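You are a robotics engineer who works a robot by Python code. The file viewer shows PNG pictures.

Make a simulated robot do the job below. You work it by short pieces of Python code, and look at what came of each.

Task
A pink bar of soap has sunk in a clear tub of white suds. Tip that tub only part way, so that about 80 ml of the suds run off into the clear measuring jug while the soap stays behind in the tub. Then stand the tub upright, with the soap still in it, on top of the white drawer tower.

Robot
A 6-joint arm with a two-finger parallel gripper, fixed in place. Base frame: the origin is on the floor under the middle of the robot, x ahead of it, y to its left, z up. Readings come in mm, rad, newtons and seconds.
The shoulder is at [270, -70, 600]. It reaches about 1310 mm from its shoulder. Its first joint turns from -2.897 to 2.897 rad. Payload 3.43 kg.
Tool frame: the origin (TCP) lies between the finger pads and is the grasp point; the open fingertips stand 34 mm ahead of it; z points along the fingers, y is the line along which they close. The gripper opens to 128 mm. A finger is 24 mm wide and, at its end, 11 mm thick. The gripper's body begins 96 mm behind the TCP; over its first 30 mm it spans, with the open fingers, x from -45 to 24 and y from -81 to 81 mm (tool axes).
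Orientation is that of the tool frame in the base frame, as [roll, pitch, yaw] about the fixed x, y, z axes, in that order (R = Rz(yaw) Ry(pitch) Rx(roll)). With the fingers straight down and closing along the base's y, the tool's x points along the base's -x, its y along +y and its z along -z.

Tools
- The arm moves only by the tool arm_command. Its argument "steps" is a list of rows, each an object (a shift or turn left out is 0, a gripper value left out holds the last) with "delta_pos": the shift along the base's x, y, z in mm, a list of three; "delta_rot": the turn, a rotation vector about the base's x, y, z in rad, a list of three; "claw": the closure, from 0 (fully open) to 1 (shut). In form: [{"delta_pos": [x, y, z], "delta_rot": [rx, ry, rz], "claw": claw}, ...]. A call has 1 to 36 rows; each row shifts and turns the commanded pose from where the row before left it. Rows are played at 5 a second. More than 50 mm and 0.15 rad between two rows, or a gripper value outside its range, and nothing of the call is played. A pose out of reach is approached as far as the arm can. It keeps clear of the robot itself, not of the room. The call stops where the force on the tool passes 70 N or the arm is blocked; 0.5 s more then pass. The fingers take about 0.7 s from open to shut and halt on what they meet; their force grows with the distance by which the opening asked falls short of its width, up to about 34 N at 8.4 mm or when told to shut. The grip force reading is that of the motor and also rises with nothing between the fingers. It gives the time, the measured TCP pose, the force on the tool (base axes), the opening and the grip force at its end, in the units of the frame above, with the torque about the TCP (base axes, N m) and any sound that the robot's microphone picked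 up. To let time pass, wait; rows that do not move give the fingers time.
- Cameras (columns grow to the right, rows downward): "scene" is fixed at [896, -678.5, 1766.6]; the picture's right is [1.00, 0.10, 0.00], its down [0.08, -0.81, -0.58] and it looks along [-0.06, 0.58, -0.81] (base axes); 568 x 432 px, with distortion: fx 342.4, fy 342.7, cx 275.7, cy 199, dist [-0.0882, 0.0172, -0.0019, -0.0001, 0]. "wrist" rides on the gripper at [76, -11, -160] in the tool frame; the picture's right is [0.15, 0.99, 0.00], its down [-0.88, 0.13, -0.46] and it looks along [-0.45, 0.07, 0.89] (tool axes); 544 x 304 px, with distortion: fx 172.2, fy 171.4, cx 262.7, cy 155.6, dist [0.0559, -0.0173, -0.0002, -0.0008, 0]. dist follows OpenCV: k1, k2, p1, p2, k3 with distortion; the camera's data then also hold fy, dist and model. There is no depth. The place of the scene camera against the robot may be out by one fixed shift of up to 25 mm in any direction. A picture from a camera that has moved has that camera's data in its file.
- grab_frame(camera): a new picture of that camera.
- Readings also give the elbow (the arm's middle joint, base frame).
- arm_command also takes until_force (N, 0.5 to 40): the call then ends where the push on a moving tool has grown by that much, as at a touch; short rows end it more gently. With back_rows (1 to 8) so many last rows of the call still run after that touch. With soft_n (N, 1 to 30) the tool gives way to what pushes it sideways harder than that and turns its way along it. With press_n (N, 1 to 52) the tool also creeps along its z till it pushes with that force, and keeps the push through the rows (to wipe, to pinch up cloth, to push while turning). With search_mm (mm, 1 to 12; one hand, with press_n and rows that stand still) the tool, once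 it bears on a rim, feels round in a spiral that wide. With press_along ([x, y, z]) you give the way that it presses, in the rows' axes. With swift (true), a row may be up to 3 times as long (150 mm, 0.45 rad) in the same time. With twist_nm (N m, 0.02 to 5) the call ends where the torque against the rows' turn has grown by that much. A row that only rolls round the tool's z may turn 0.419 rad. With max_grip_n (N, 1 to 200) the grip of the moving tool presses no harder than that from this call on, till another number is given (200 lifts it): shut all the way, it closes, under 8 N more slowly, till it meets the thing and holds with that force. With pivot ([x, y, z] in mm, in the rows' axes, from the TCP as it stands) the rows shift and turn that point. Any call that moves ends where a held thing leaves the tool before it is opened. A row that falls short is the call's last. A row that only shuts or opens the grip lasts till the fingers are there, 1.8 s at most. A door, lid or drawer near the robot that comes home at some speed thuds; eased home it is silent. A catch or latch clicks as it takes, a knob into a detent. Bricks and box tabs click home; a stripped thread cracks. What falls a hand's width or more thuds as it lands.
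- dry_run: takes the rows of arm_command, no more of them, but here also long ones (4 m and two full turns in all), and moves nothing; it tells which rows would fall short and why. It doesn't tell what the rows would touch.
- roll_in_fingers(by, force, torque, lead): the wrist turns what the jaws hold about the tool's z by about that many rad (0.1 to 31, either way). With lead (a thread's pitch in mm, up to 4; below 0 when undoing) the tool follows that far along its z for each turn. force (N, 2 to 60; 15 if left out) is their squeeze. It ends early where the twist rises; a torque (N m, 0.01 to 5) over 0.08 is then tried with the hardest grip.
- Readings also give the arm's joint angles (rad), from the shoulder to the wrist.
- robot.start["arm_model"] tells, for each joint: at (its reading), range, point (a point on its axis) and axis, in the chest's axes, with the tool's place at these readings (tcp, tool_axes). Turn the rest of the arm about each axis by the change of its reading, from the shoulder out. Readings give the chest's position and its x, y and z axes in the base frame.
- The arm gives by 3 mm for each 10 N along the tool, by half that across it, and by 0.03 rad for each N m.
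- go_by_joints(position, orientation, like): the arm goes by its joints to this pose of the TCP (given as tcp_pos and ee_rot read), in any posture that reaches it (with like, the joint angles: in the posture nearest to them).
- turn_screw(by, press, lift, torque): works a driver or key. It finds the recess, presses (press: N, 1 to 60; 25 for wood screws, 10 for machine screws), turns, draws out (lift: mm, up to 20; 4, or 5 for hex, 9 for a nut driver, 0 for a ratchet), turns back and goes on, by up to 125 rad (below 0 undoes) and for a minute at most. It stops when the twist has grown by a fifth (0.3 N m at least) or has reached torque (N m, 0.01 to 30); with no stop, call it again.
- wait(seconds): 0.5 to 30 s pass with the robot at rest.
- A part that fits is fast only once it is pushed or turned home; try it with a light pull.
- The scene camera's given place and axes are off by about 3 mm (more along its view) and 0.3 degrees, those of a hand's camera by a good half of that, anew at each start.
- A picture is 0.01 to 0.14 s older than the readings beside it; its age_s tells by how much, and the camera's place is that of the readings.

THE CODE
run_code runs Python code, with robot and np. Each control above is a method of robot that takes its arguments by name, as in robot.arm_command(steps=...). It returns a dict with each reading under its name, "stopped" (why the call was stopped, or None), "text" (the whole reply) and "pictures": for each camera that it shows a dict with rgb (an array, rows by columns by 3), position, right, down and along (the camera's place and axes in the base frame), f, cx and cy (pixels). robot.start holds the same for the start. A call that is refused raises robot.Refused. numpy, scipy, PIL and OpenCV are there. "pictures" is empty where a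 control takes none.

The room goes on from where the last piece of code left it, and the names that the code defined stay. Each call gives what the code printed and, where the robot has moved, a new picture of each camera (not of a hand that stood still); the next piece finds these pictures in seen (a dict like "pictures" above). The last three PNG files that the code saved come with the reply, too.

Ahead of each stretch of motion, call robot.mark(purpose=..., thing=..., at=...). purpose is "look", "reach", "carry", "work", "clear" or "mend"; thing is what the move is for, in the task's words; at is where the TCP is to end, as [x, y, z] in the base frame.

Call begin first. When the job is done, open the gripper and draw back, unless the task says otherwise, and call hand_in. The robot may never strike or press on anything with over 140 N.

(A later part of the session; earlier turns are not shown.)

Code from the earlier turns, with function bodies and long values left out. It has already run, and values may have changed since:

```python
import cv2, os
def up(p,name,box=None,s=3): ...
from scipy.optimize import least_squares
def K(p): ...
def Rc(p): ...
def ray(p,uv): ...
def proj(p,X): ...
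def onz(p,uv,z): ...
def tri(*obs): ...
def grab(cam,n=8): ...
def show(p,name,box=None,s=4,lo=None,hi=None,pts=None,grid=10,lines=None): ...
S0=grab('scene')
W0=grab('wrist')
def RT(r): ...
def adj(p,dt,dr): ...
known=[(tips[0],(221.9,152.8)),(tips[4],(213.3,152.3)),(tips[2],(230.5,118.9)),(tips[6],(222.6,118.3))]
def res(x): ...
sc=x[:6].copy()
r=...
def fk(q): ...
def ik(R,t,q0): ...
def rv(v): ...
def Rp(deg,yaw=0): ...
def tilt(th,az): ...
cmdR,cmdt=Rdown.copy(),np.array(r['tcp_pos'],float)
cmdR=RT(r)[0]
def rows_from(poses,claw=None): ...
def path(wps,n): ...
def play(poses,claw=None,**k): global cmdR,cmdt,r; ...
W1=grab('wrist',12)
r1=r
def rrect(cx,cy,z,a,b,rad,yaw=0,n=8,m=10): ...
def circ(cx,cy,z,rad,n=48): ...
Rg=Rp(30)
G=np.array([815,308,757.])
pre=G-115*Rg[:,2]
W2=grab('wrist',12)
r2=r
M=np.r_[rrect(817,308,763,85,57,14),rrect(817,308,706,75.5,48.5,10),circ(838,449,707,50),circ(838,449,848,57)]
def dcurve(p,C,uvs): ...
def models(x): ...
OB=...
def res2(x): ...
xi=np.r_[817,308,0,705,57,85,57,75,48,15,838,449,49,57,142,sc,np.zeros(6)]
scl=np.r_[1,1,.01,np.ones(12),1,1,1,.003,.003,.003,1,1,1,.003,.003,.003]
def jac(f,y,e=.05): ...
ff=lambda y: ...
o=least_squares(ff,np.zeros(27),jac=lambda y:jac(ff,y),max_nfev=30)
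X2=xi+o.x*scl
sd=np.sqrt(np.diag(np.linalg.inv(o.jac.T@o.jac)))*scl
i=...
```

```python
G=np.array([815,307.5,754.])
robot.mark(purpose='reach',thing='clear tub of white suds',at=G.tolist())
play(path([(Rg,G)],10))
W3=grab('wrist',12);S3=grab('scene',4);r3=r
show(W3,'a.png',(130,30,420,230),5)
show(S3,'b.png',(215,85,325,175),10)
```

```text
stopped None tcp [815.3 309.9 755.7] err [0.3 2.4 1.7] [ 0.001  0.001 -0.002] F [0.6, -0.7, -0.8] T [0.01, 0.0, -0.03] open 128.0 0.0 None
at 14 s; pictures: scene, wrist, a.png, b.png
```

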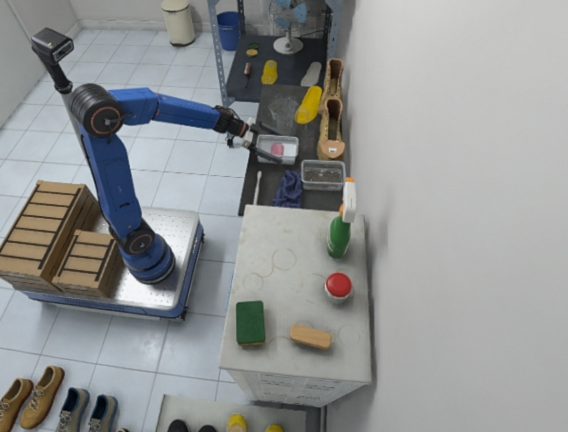

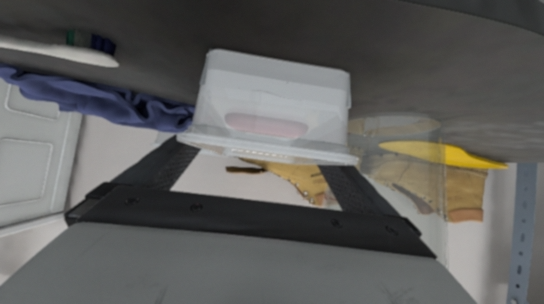

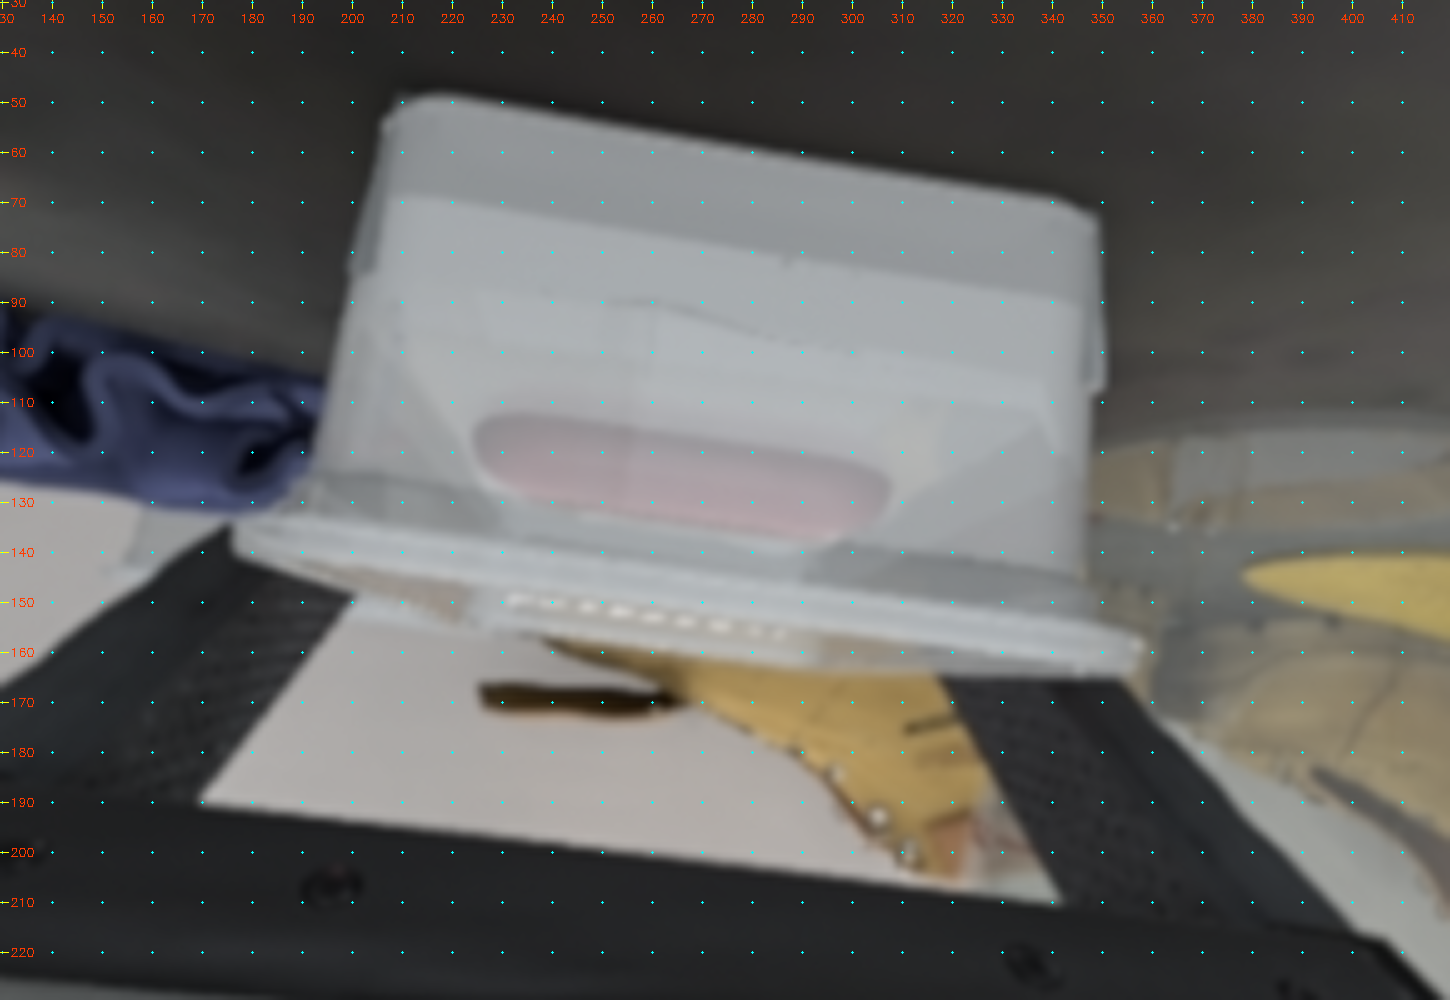

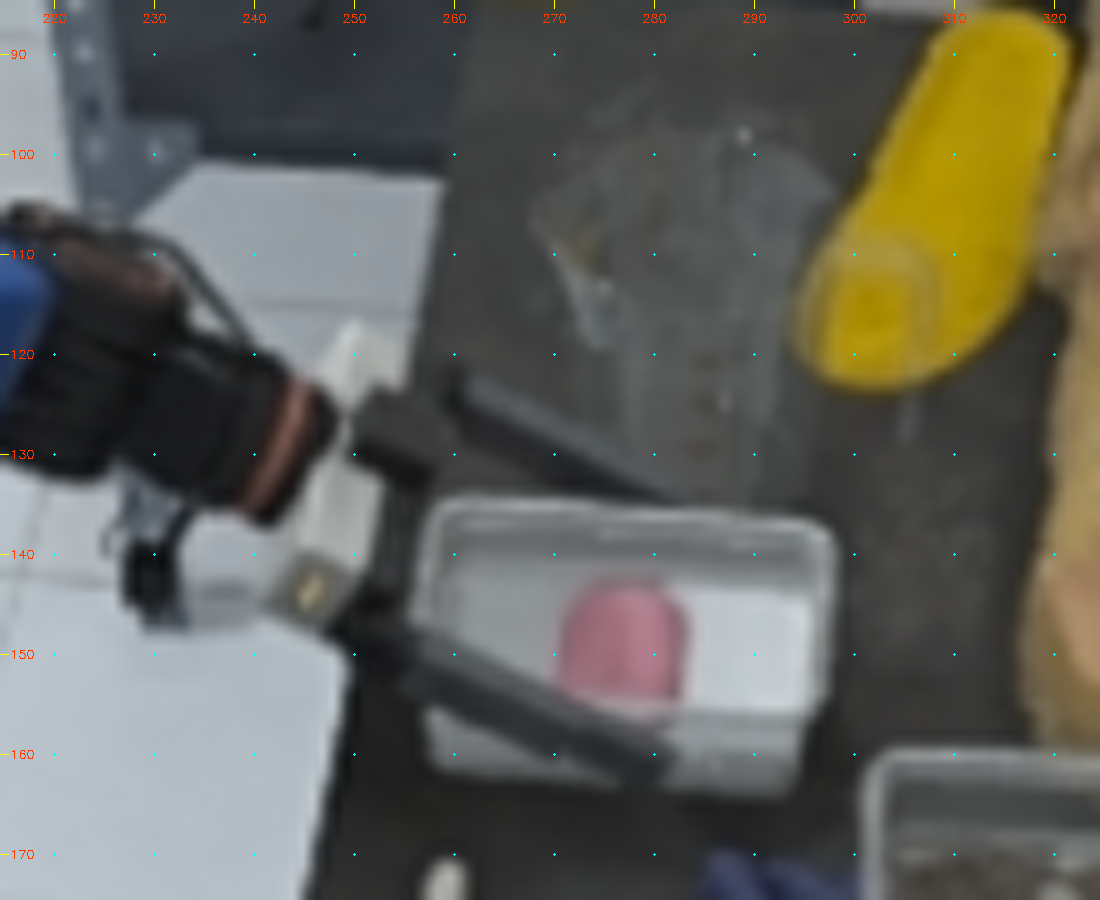

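```python
wl=[]
def weigh(s=30,tag=''):
    global r
    r=robot.wait(seconds=s);wl.append((tag,r['time'],s,r['mean force']));print(tag,r['time'],r['mean force'],r['torque'],r['opening'],[k for k in r if 'sound' in k]);return r['mean force'][2]
weigh(20,'tare')
play([(cmdR,cmdt)]*3,claw=1,max_grip_n=25)
print(r['text'])
W4=grab('wrist',12);r4=r
show(W4,'a.png',(130,30,420,230),5)
```

```text
tare 33.8 [0.02, -0.01, -0.01] [-0.03, -0.01, 0.0] 128.0 []
stopped None tcp [815.1 309.8 757.2] err [0.1 2.3 3.2] [ 0.004  0.    -0.002] F [-1.6, -1.0, 2.4] T [0.22, 0.11, 0.13] open 109.6 19.3 None
time: 35.8
tcp_pos: [815.1, 309.8, 757.2]
ee_rot: [3.134, 1.047, 3.133]
ft_force: [-1.6, -1.0, 2.4]
mean force: [-0.26, -0.3, 1.53]
torque: [0.22, 0.11, 0.13]
opening: 109.6
grasp_force: 19.3
joint angles: [-0.86, 0.098, 0.0, 2.176, -1.548, 0.717, 2.07]
elbow: [333.2, 6.8, 1166.9]
joints allow a turn about the tool's z of: [0.873, -5.061]
chest position: [269.8, 0.1, 598.0]
chest axes: [[1.0, 0.0, -0.0013], [0.0, 1.0, -0.0002], [0.0013, 0.0002, 1.0]]
at 36 s; pictures: scene, wrist, a.png
```

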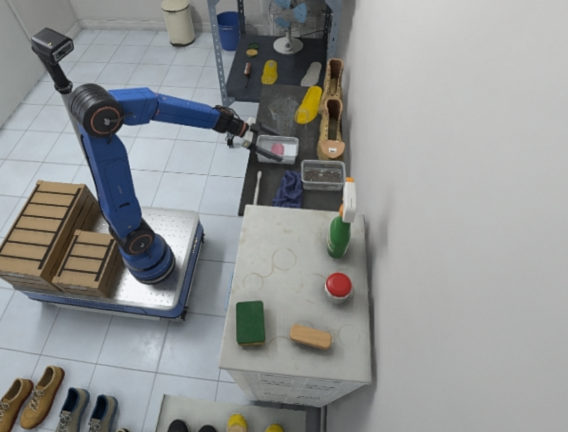

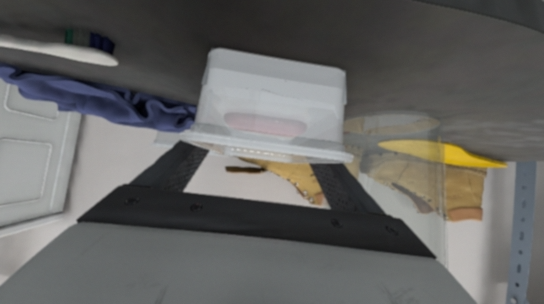

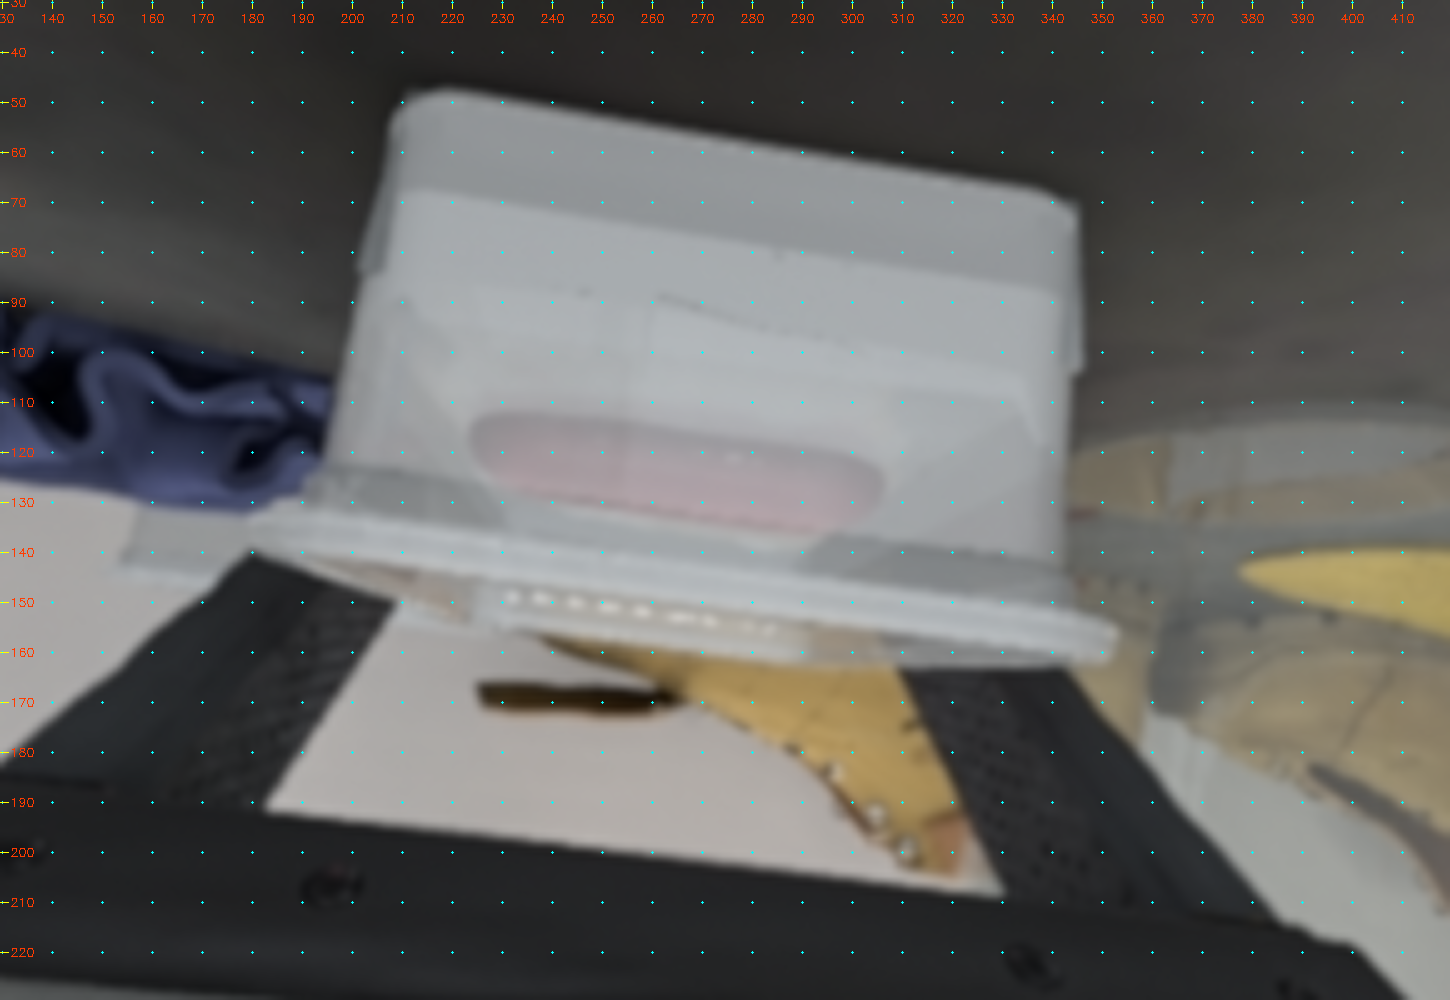

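```python
def onx(p,uv,x):
    d=ray(p,uv); return p['position']+d*(x-p['position'][0])/d[0]
def wc(w,rr): return adj(w,np.zeros(3),RT(rr)[0]@np.array([0,.006,0.001]))
w3=wc(W3,r3);w2=wc(W2,r2);w1=wc(W1,r1)
print('rimL',tri((w3,(176,136)),(w2,(218.8,99.5)),(w1,(251.5,76.5))));print('rimR',tri((w3,(358.3,160)),(w2,(311.8,113.5)),(w1,(314,85))))
print('botmid',tri((w3,(280,59.2)),(w2,(271.5,60)),(w1,(284.5,58.6))))
print('liq',tri((w3,(278,79.3)),(w2,(269.5,70.4))))
for u in[(280,59.2),(278,79.3)]:print(onx(w3,u,741))
print(onx(w3,(268,151),733))
Sx=adj(S0,X2[15:18],X2[18:21])
print([onz(Sx,u,758) for u in[(256,144),(297.8,147)]],[onz(Sx,u,705) for u in[(258,160.5),(293.8,163.3)]])
print('jug',[onz(Sx,u,707) for u in[(272.8,132),(295.7,133)]])
show(w3,'a.png',(300,90,480,280),6,pts=np.r_[circ(835,447.5,707,47.5),circ(835,447.5,846,58.5)])
```

```text
rimL (array([744.786, 252.608, 757.373]), [1.8, 0.3, 1.5])
rimR (array([740.484, 363.692, 758.656]), [1.3, 0.5, 1.1])
botmid (array([739.319, 308.059, 704.454]), [1.3, 1.1, 0.5])
liq (array([706.044, 305.792, 734.894]), [0.3, 0.3])
[741.   308.69 704.77]
[741.    308.976 716.898]
[733.    307.585 760.854]
[array([732.983, 305.544, 758.   ]), array([905.193, 305.642, 758.   ])] [array([744.617, 263.232, 705.   ]), array([894.024, 262.558, 705.   ])]
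jug [array([789.143, 435.494, 707.   ]), array([890.982, 439.396, 707.   ])]
at 36 s; pictures: a.png
```

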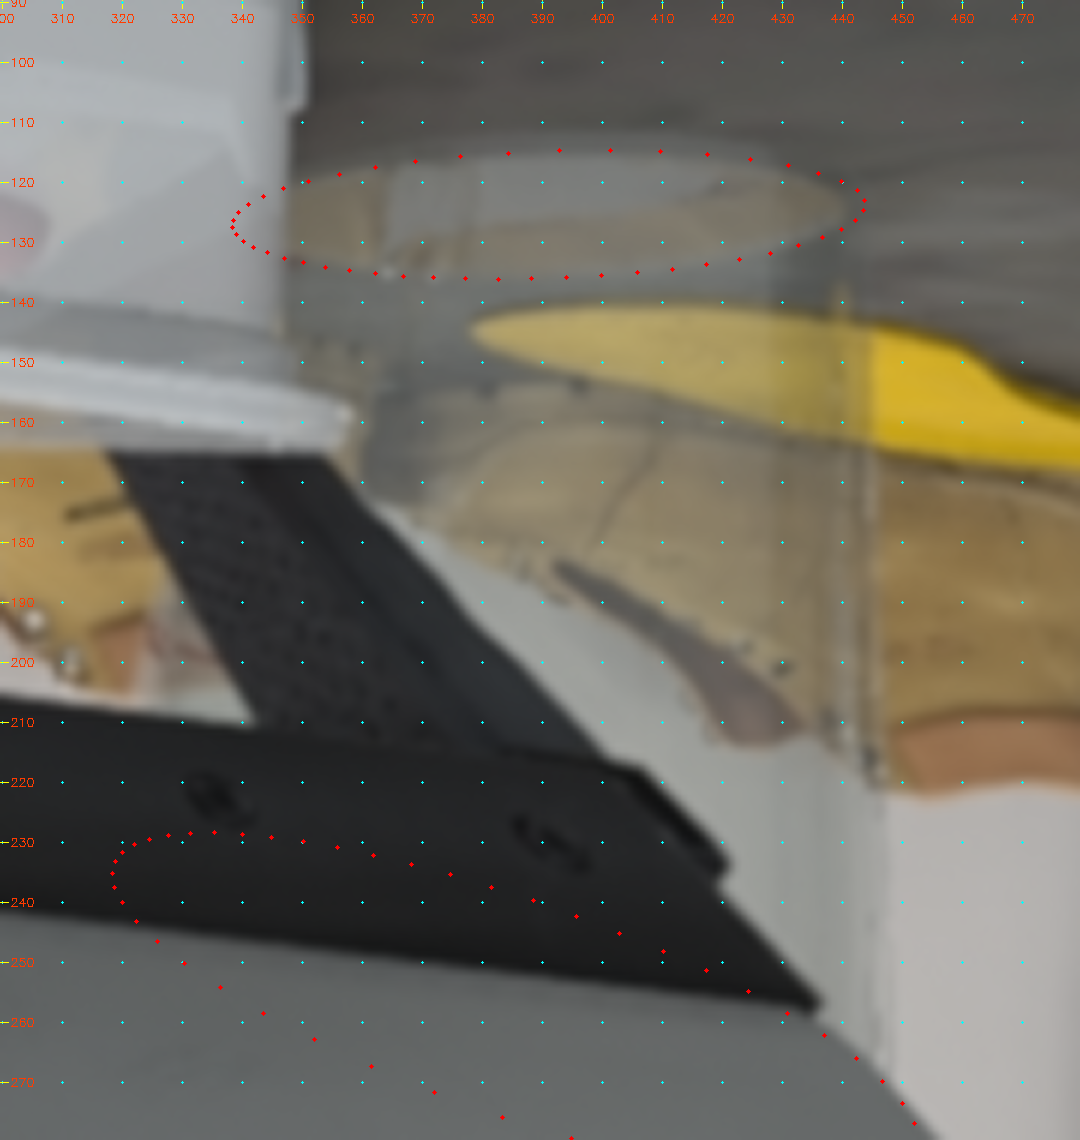

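```python
LIP=np.array([84,51,3.]);JUG=np.array([837,447,846.])
def pourpose(th,az=45):
    T=tilt(th,az);z=np.interp(th,[0,15,30,45,60],[917,908,897,884,875])
    return T@Rg,np.array([832,441,z])-T@LIP
tgt=pourpose(12)
robot.mark(purpose='carry',thing='clear tub of white suds, to the measuring jug',at=tgt[1].tolist())
ps=path([(Rg,[808,300,820]),(Rg,[785,308,905]),(tilt(3,45)@Rg,[765,345,930]),tgt],28)
print(np.array([p[1] for p in ps])[::2])
print(robot.dry_run(steps=rows_from(ps))['text'])
play(ps,max_grip_n=16)
W5=grab('wrist',12);S5=grab('scene',8);r5=r
show(W5,'a.png',(130,0,420,230),5)
show(S5,'b.png',(205,65,325,165),10)
```

```text
[[814.968 307.335 754.827]
 [814.647 306.079 761.377]
 [813.719 303.899 774.109]
 [811.812 301.512 792.306]
 [808.752 300.054 814.942]
 [804.075 300.496 841.989]
 [796.784 302.659 872.284]
 [787.82  306.536 898.842]
 [777.253 318.536 918.349]
 [766.213 342.17  929.79 ]
 [758.895 360.096 929.875]
 [753.767 374.661 929.087]
 [750.645 384.993 927.815]
 [749.207 390.354 926.851]]
every row is in reach
stopped None tcp [747.3 392.6 927.8] err [-1.734  1.566  1.087] [-0.002 -0.003 -0.003] F [-0.1, 0.7, -2.8] T [-0.02, 0.01, -0.03] open 110.4 18.3 None
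at 42 s; pictures: scene, wrist, a.png, b.png
```

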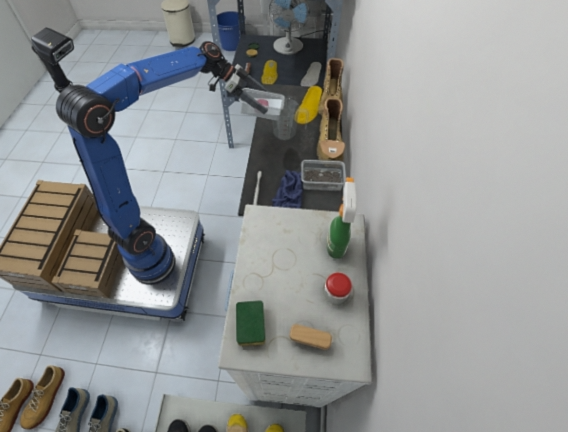

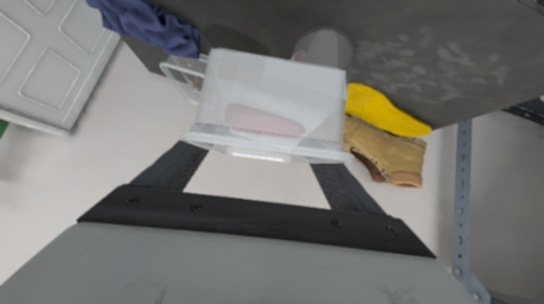

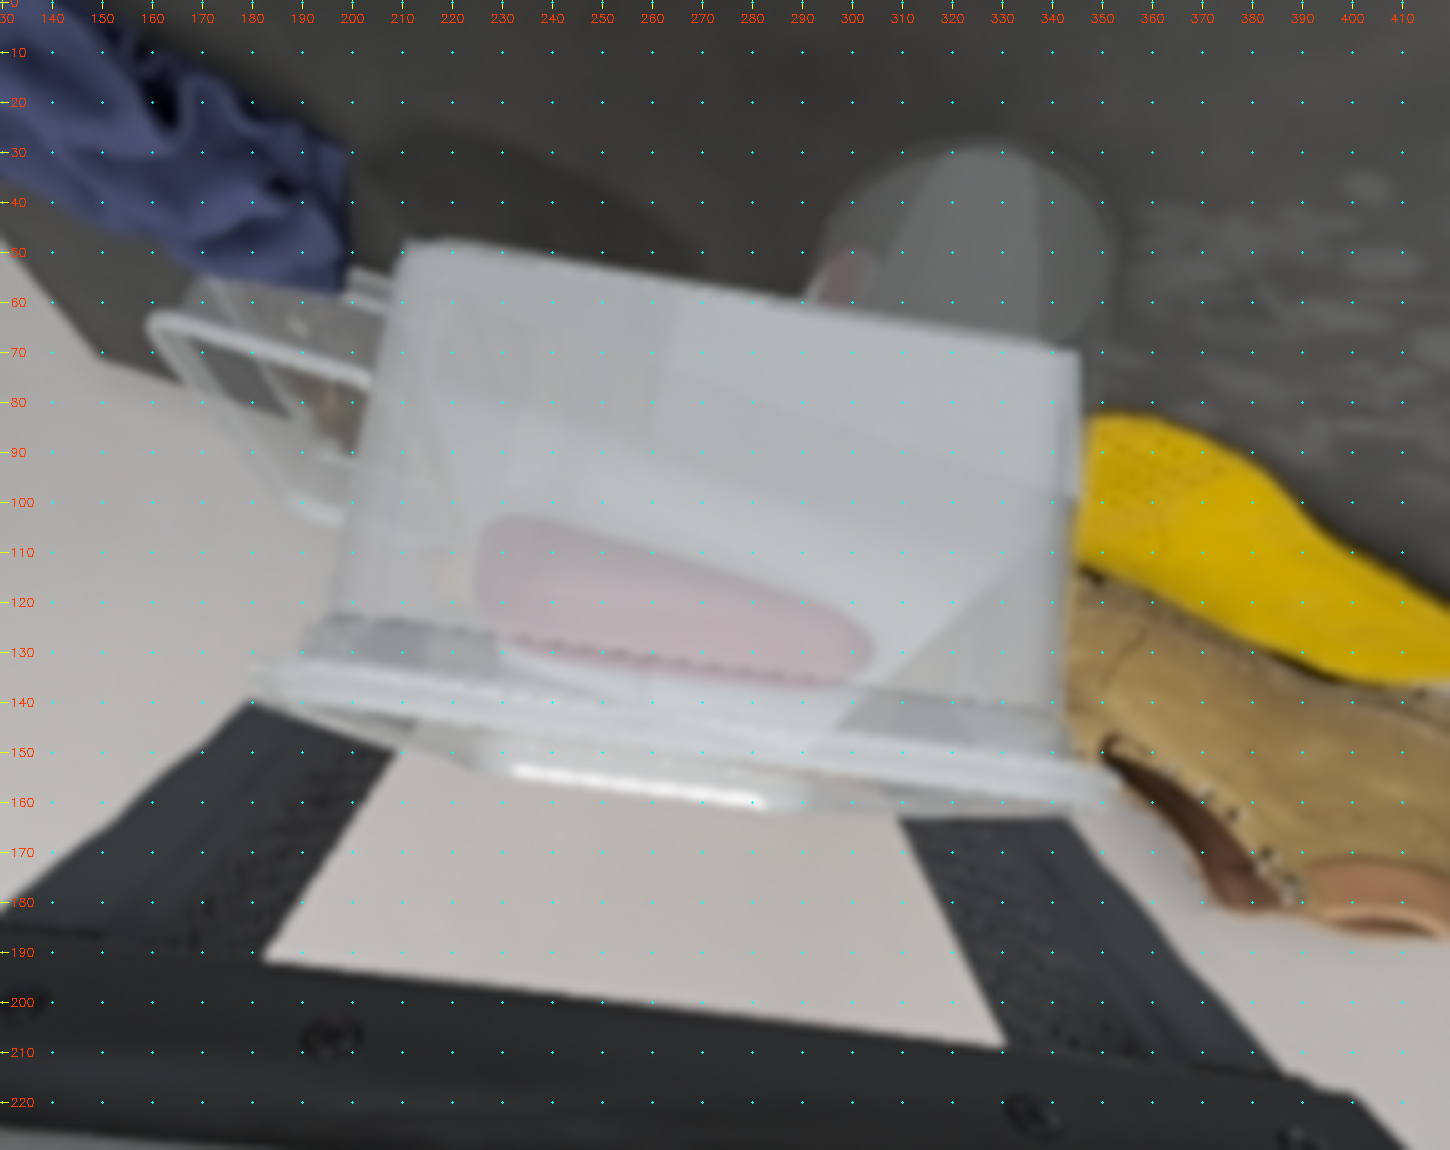

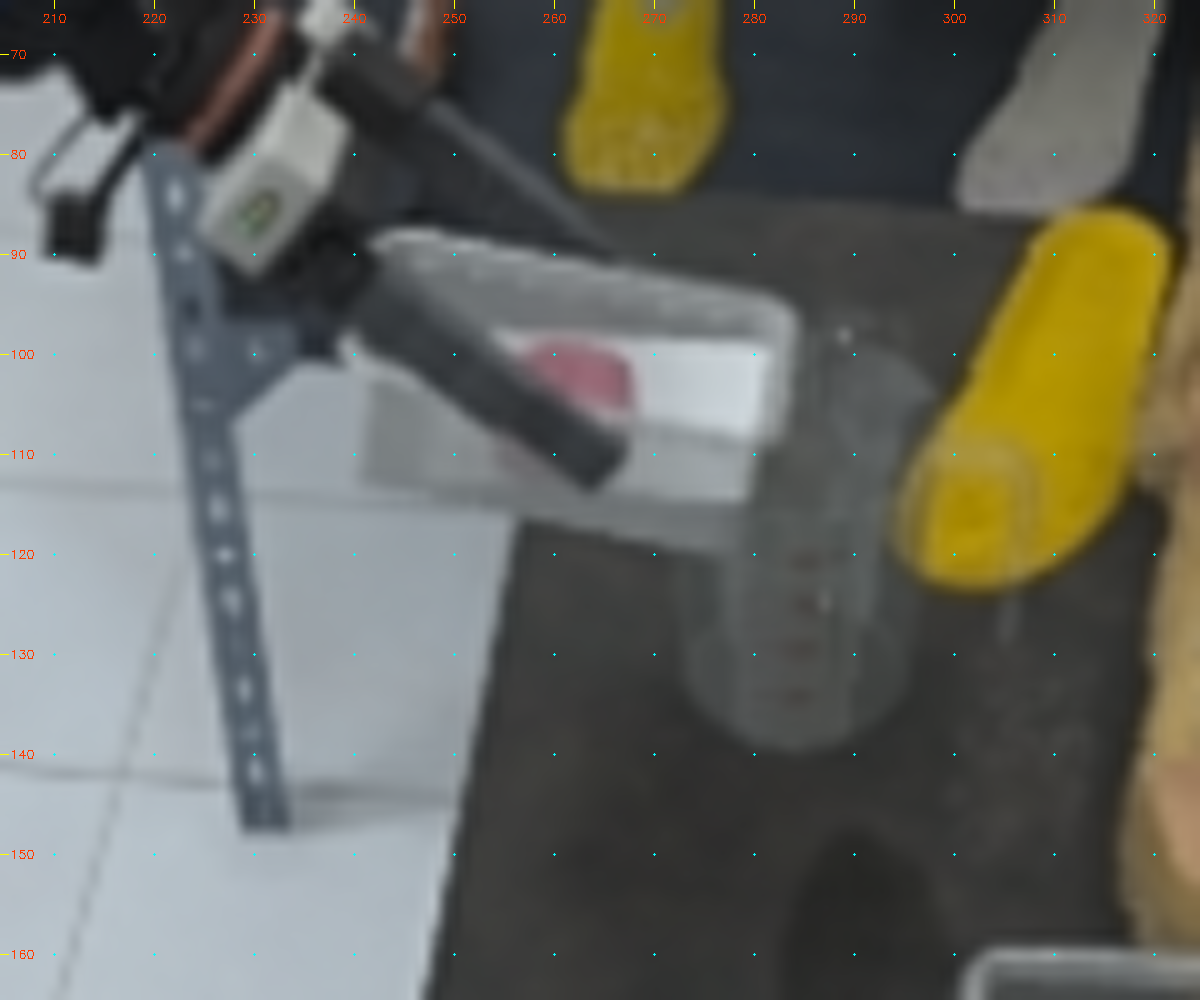

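```python
for i in range(3): weigh(30,'full')
# plain volume model of the tub
gx,gy,gz=np.meshgrid(np.arange(-85,85,1.)+.5,np.arange(-58,58,1.)+.5,np.arange(0,54,1.)+.5,indexing='ij')
A=75+5*gz/54;B=46+5*gz/54
ins=np.hypot(np.maximum(abs(gx)-(A-9),0),np.maximum(abs(gy)-(B-9),0))<9
VP=np.c_[gx[ins],gy[ins],gz[ins]];RIM=rrect(0,0,54,80,51,9)
def cap(th,az=45):
    n=tilt(th,az)[2];return (VP@n<(RIM@n).min()).sum()/1000
print([(t,round(cap(t))) for t in range(20,60,2)],(VP[:,2]<11).sum()/1000)
w5=wc(W5,r5)
print([onz(w5,u,706.5) for u in[(327,29),(351,50),(297,47)]],[onz(Sx,u,705) for u in[(284,139.6),(272.8,132),(295.7,133)]])
show(w5,'a.png',(280,15,370,85),12,40,140,pts=np.r_[circ(837,447,706.5,47.5)])
show(adj(S5,X2[15:18],X2[18:21]),'b.png',(260,90,315,150),18,40,140,pts=np.r_[circ(837,447,705,49),circ(837,447,846,58)])
```

```text
full 71.8 [0.0, 0.04, -3.33] [0.03, 0.0, -0.03] 110.1 []
full 101.8 [-0.02, 0.03, -3.36] [0.02, 0.04, 0.01] 110.1 []
full 131.8 [-0.02, 0.04, -3.29] [0.03, 0.02, -0.01] 110.1 []
[(20, 318), (22, 275), (24, 235), (26, 201), (28, 173), (30, 149), (32, 128), (34, 110), (36, 95), (38, 82), (40, 71), (42, 61), (44, 53), (46, 46), (48, 39), (50, 34), (52, 29), (54, 25), (56, 21), (58, 18)] 153.932
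[array([790.305, 440.152, 706.5  ]), array([810.841, 491.571, 706.5  ]), array([835.241, 406.984, 706.5  ])] [array([842.474, 395.254, 705.   ]), array([788.925, 437.576, 705.   ]), array([890.955, 441.486, 705.   ])]
at 132 s; pictures: scene, wrist, a.png, b.png
```

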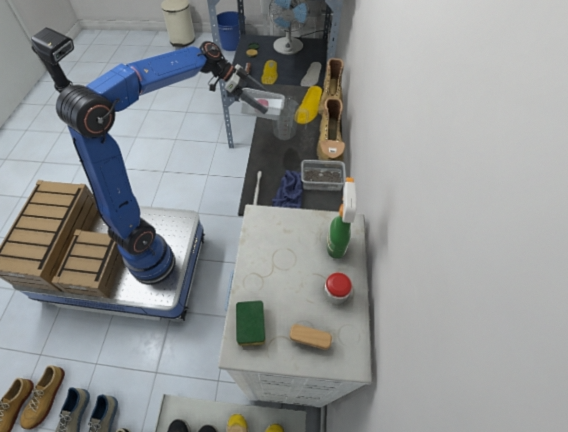

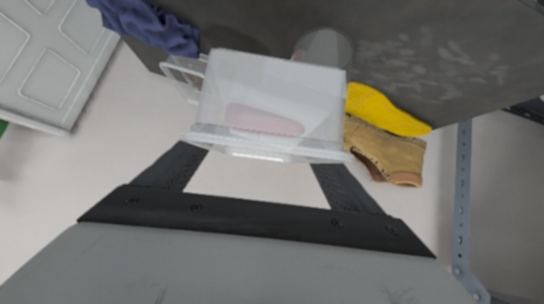

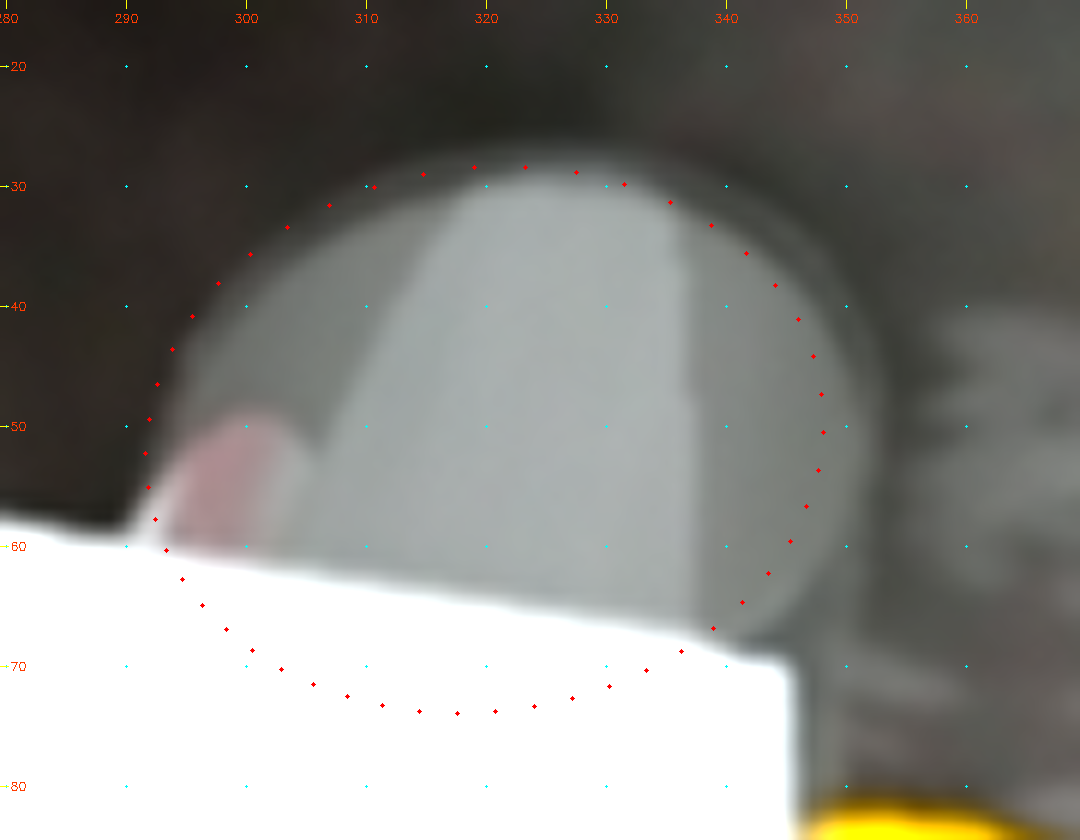

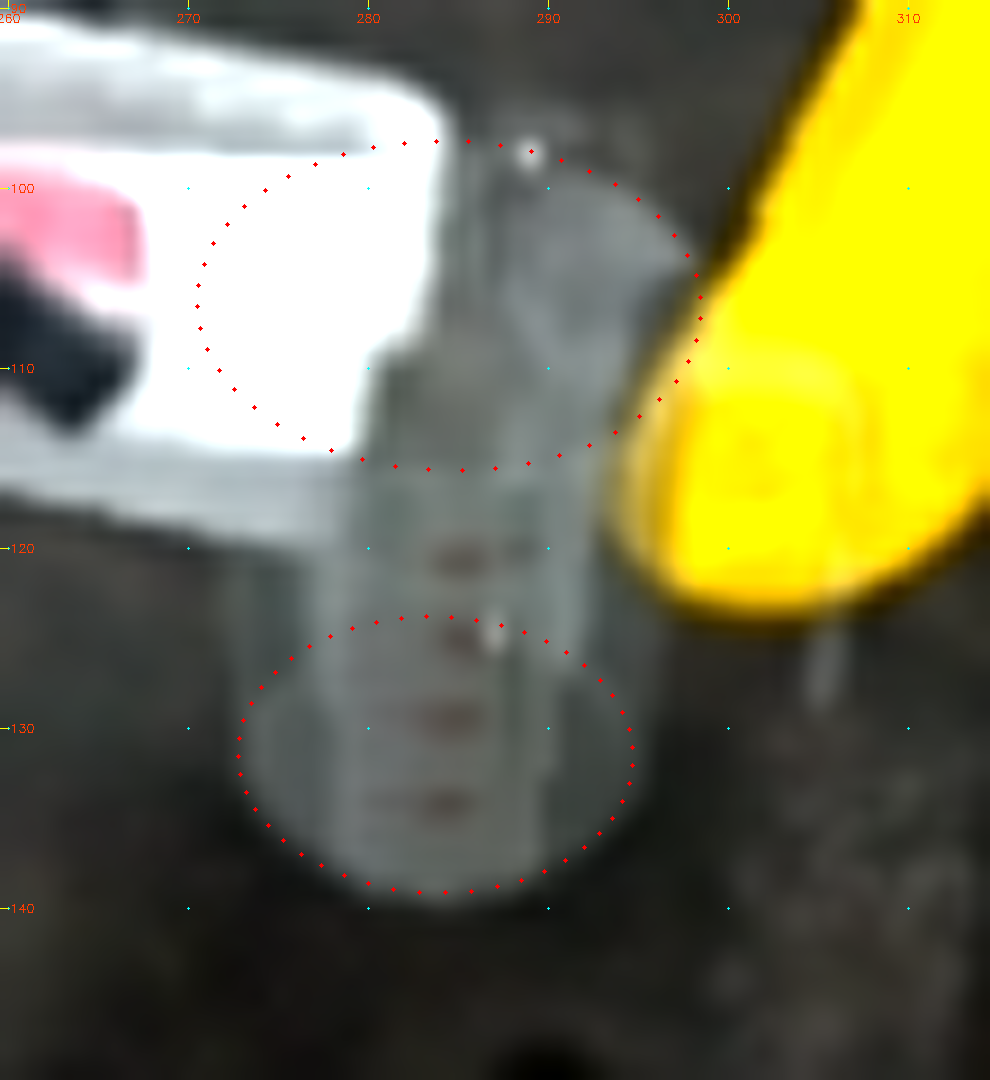

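```python
TH=12
def pourpose(th,az=45):
    T=tilt(th,az);z=np.interp(th,[0,15,30,45,60],[917,908,897,884,875])
    return T@Rg,np.array([np.interp(th,[12,24],[832,835]),np.interp(th,[12,24],[441,443]),z])-T@LIP
def tip(th,n):
    global TH
    u=np.arange(1,n+1)/n;u=.5-.5*np.cos(np.pi*u)
    robot.mark(purpose='work',thing='pour suds from the tub into the measuring jug',at=pourpose(th)[1].tolist())
    play([pourpose(TH+(th-TH)*k) for k in u]);TH=th
def look():
    global Wn,Sn
    Wn=grab('wrist',12);Sn=grab('scene',6)
    show(Wn,'a.png',(170,10,400,190),6)
    show(Sn,'b.png',(225,65,325,155),10)
tip(26,16);look()
```

```text
stopped None tcp [755.5 399.6 942.3] err [-1.401  1.699  3.216] [-0.004 -0.004  0.002] F [-0.1, 0.6, -3.9] T [0.02, 0.04, 0.03] open 110.3 18.4 None
at 138 s; pictures: scene, wrist, a.png, b.png
```

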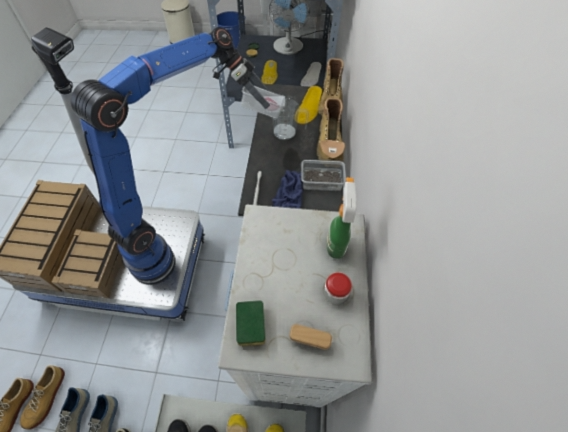

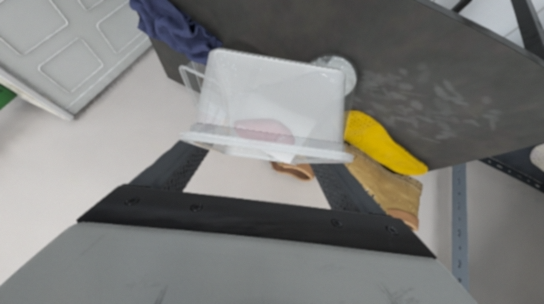

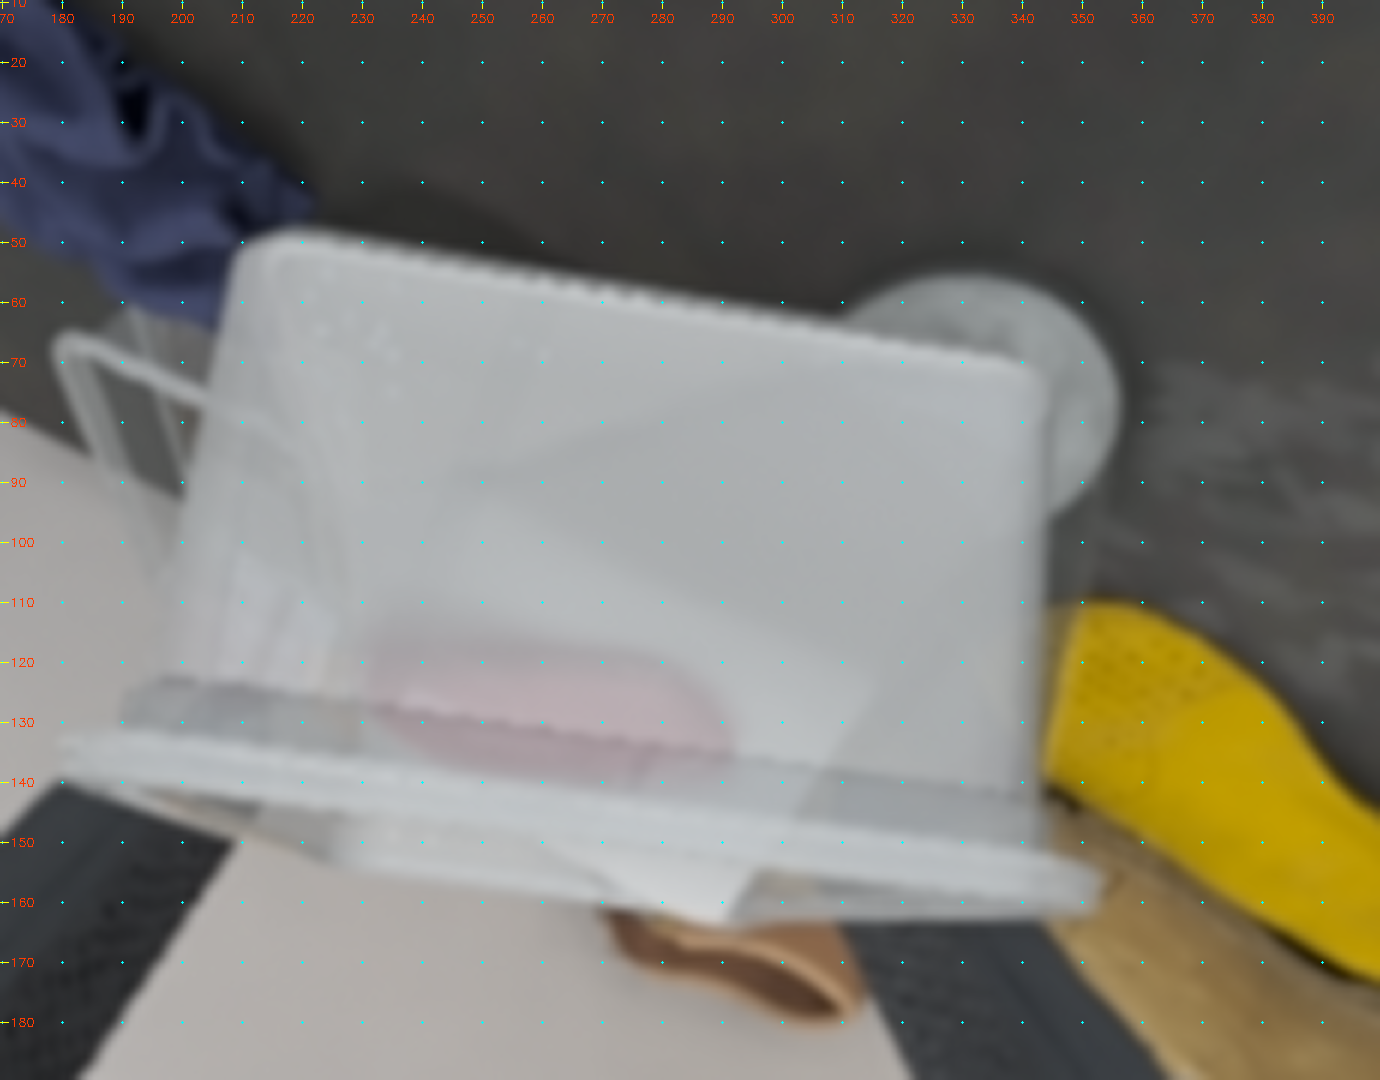

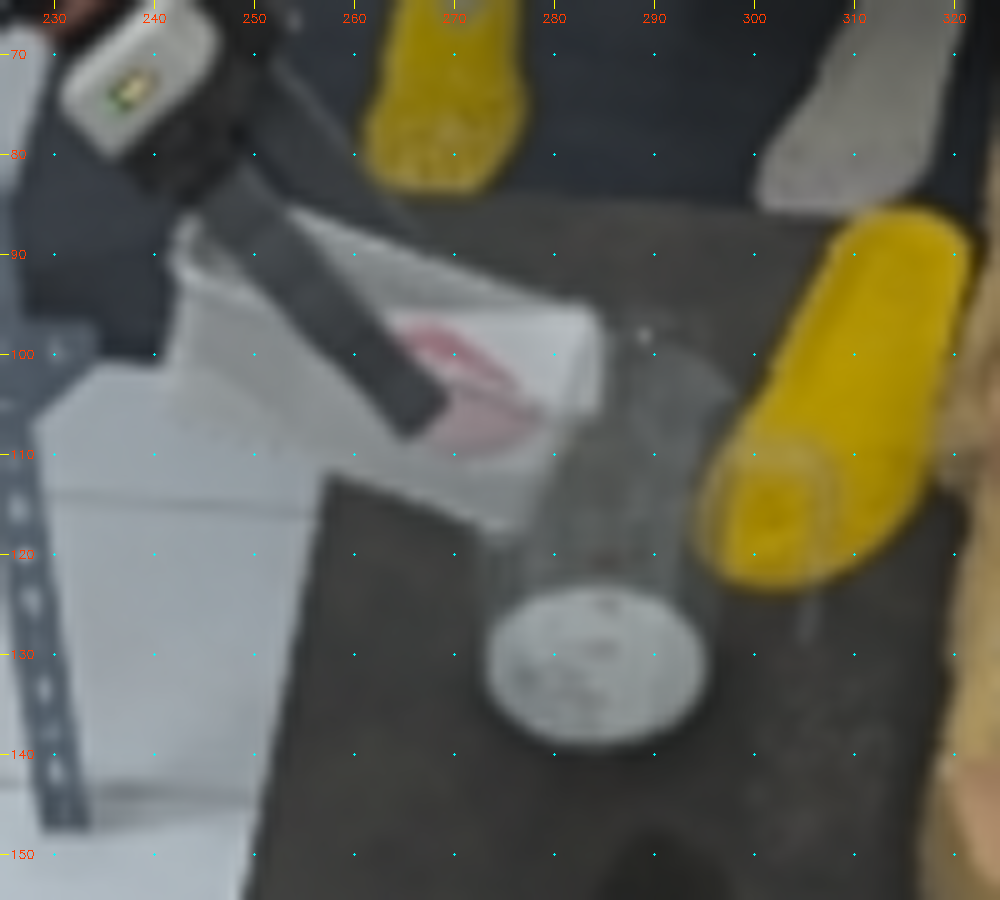

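```python
W6a,S6a=Wn,Sn
F0=-3.327
f=np.mean([weigh(30,'26') for i in range(2)]);print('ml',(f-F0)/9.81*1000)
look();W6,S6,r6=Wn,Sn,r
```

```text
26 171.7 [-0.04, -0.03, -2.72] [0.02, 0.05, -0.01] 110.3 []
26 201.8 [0.0, 0.04, -2.66] [0.01, 0.1, 0.0] 110.3 []
ml 64.93374108053003
at 205 s; pictures: scene, wrist, a.png, b.png
```

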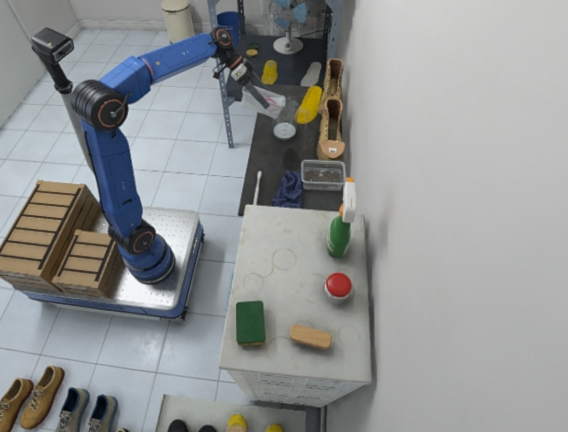

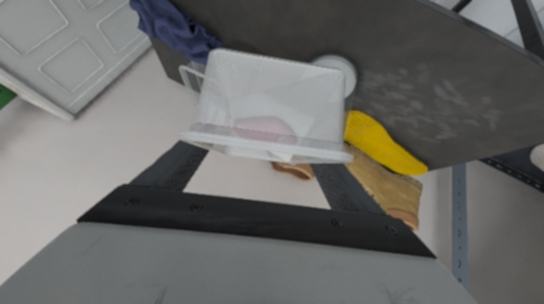

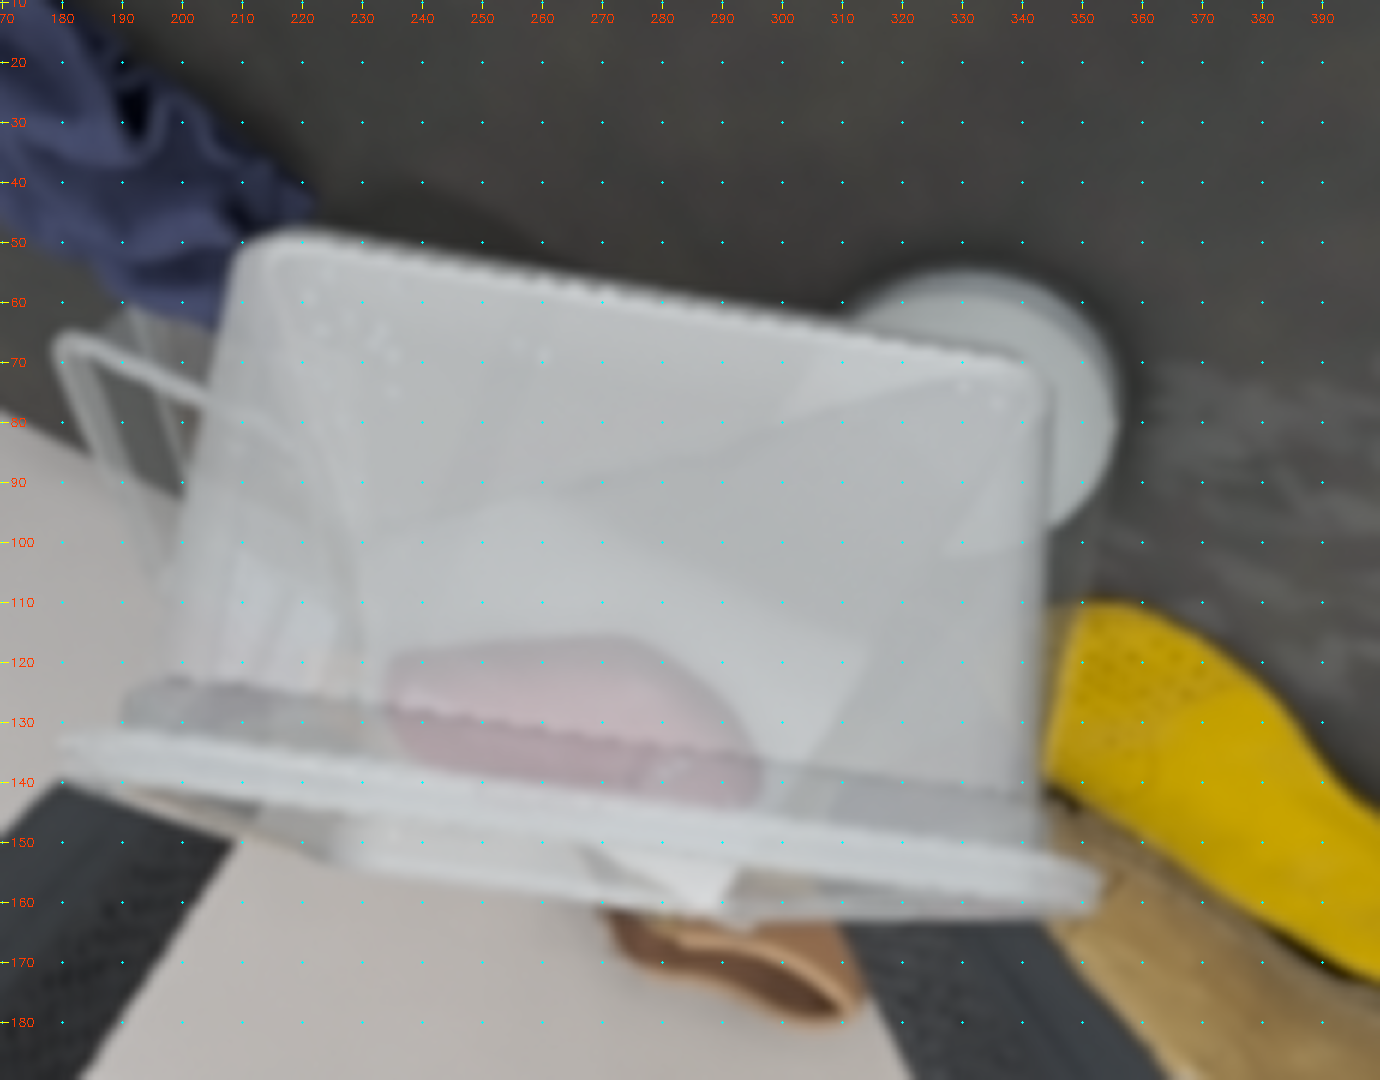

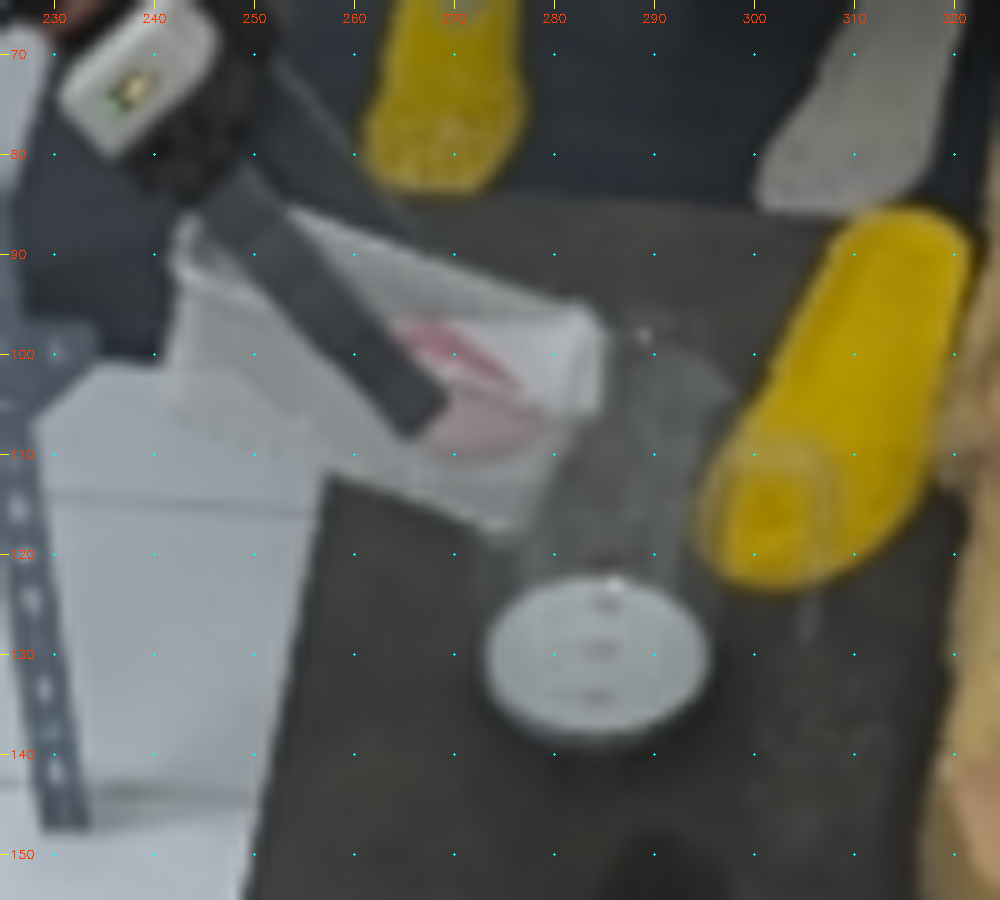

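```python
from scipy.ndimage import map_coordinates
def depth(Wn,rr,pr=True):
    w=wc(Wn,rr);g=w['fl'].mean(2);c=np.array([838,451.]);a0=np.arctan2(*(w['position'][:2]-c)[::-1]);zs=np.arange(696,730,.5);prof=[]
    for da in np.linspace(-.9,.1,21):
        rad=47+(zs-706.5)*.07;X=np.c_[c[0]+rad*np.cos(a0+da),c[1]+rad*np.sin(a0+da),zs];uv=proj(w,X)
        prof.append(map_coordinates(g,[uv[:,1],uv[:,0]],order=3))
    p=np.mean(prof,0);d=np.gradient(p)
    if pr: print(np.c_[zs,p,d][::2].round(1))
    return zs,p
depth(W6,r6)
show(W6,'a.png',(295,45,365,110),14,110,200)
weigh(30,'26')
```

```text
[[696.   56.9   1.4]
 [697.   59.9   1.8]
 [698.   64.    2.4]
 [699.   69.6   3.2]
 [700.   76.7   4. ]
 [701.   85.3   4.5]
 [702.   94.6   4.7]
 [703.  103.7   4.3]
 [704.  111.7   3.6]
 [705.  118.1   2.8]
 [706.  122.9   2. ]
 [707.  126.2   1.4]
 [708.  128.6   1.1]
 [709.  130.8   1.2]
 [710.  133.5   1.5]
 [711.  137.    2. ]
 [712.  141.4   2.3]
 [713.  146.2   2.5]
 [714.  151.2   2.4]
 [715.  155.7   2.1]
 [716.  159.4   1.7]
 [717.  162.3   1.2]
 [718.  164.4   0.9]
 [719.  165.9   0.6]
 [720.  166.8   0.4]
 [721.  167.5   0.3]
 [722.  168.    0.2]
 [723.  168.4   0.2]
 [724.  168.8   0.2]
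 [725.  169.1   0.1]
 [726.  169.4   0.1]
 [727.  169.5   0.1]
 [728.  169.6  -0. ]
 [729.  169.4  -0.2]]
26 238.2 [-0.02, -0.02, -2.66] [0.01, 0.03, 0.02] 110.3 []
at 238 s; pictures: scene, wrist, a.png
```

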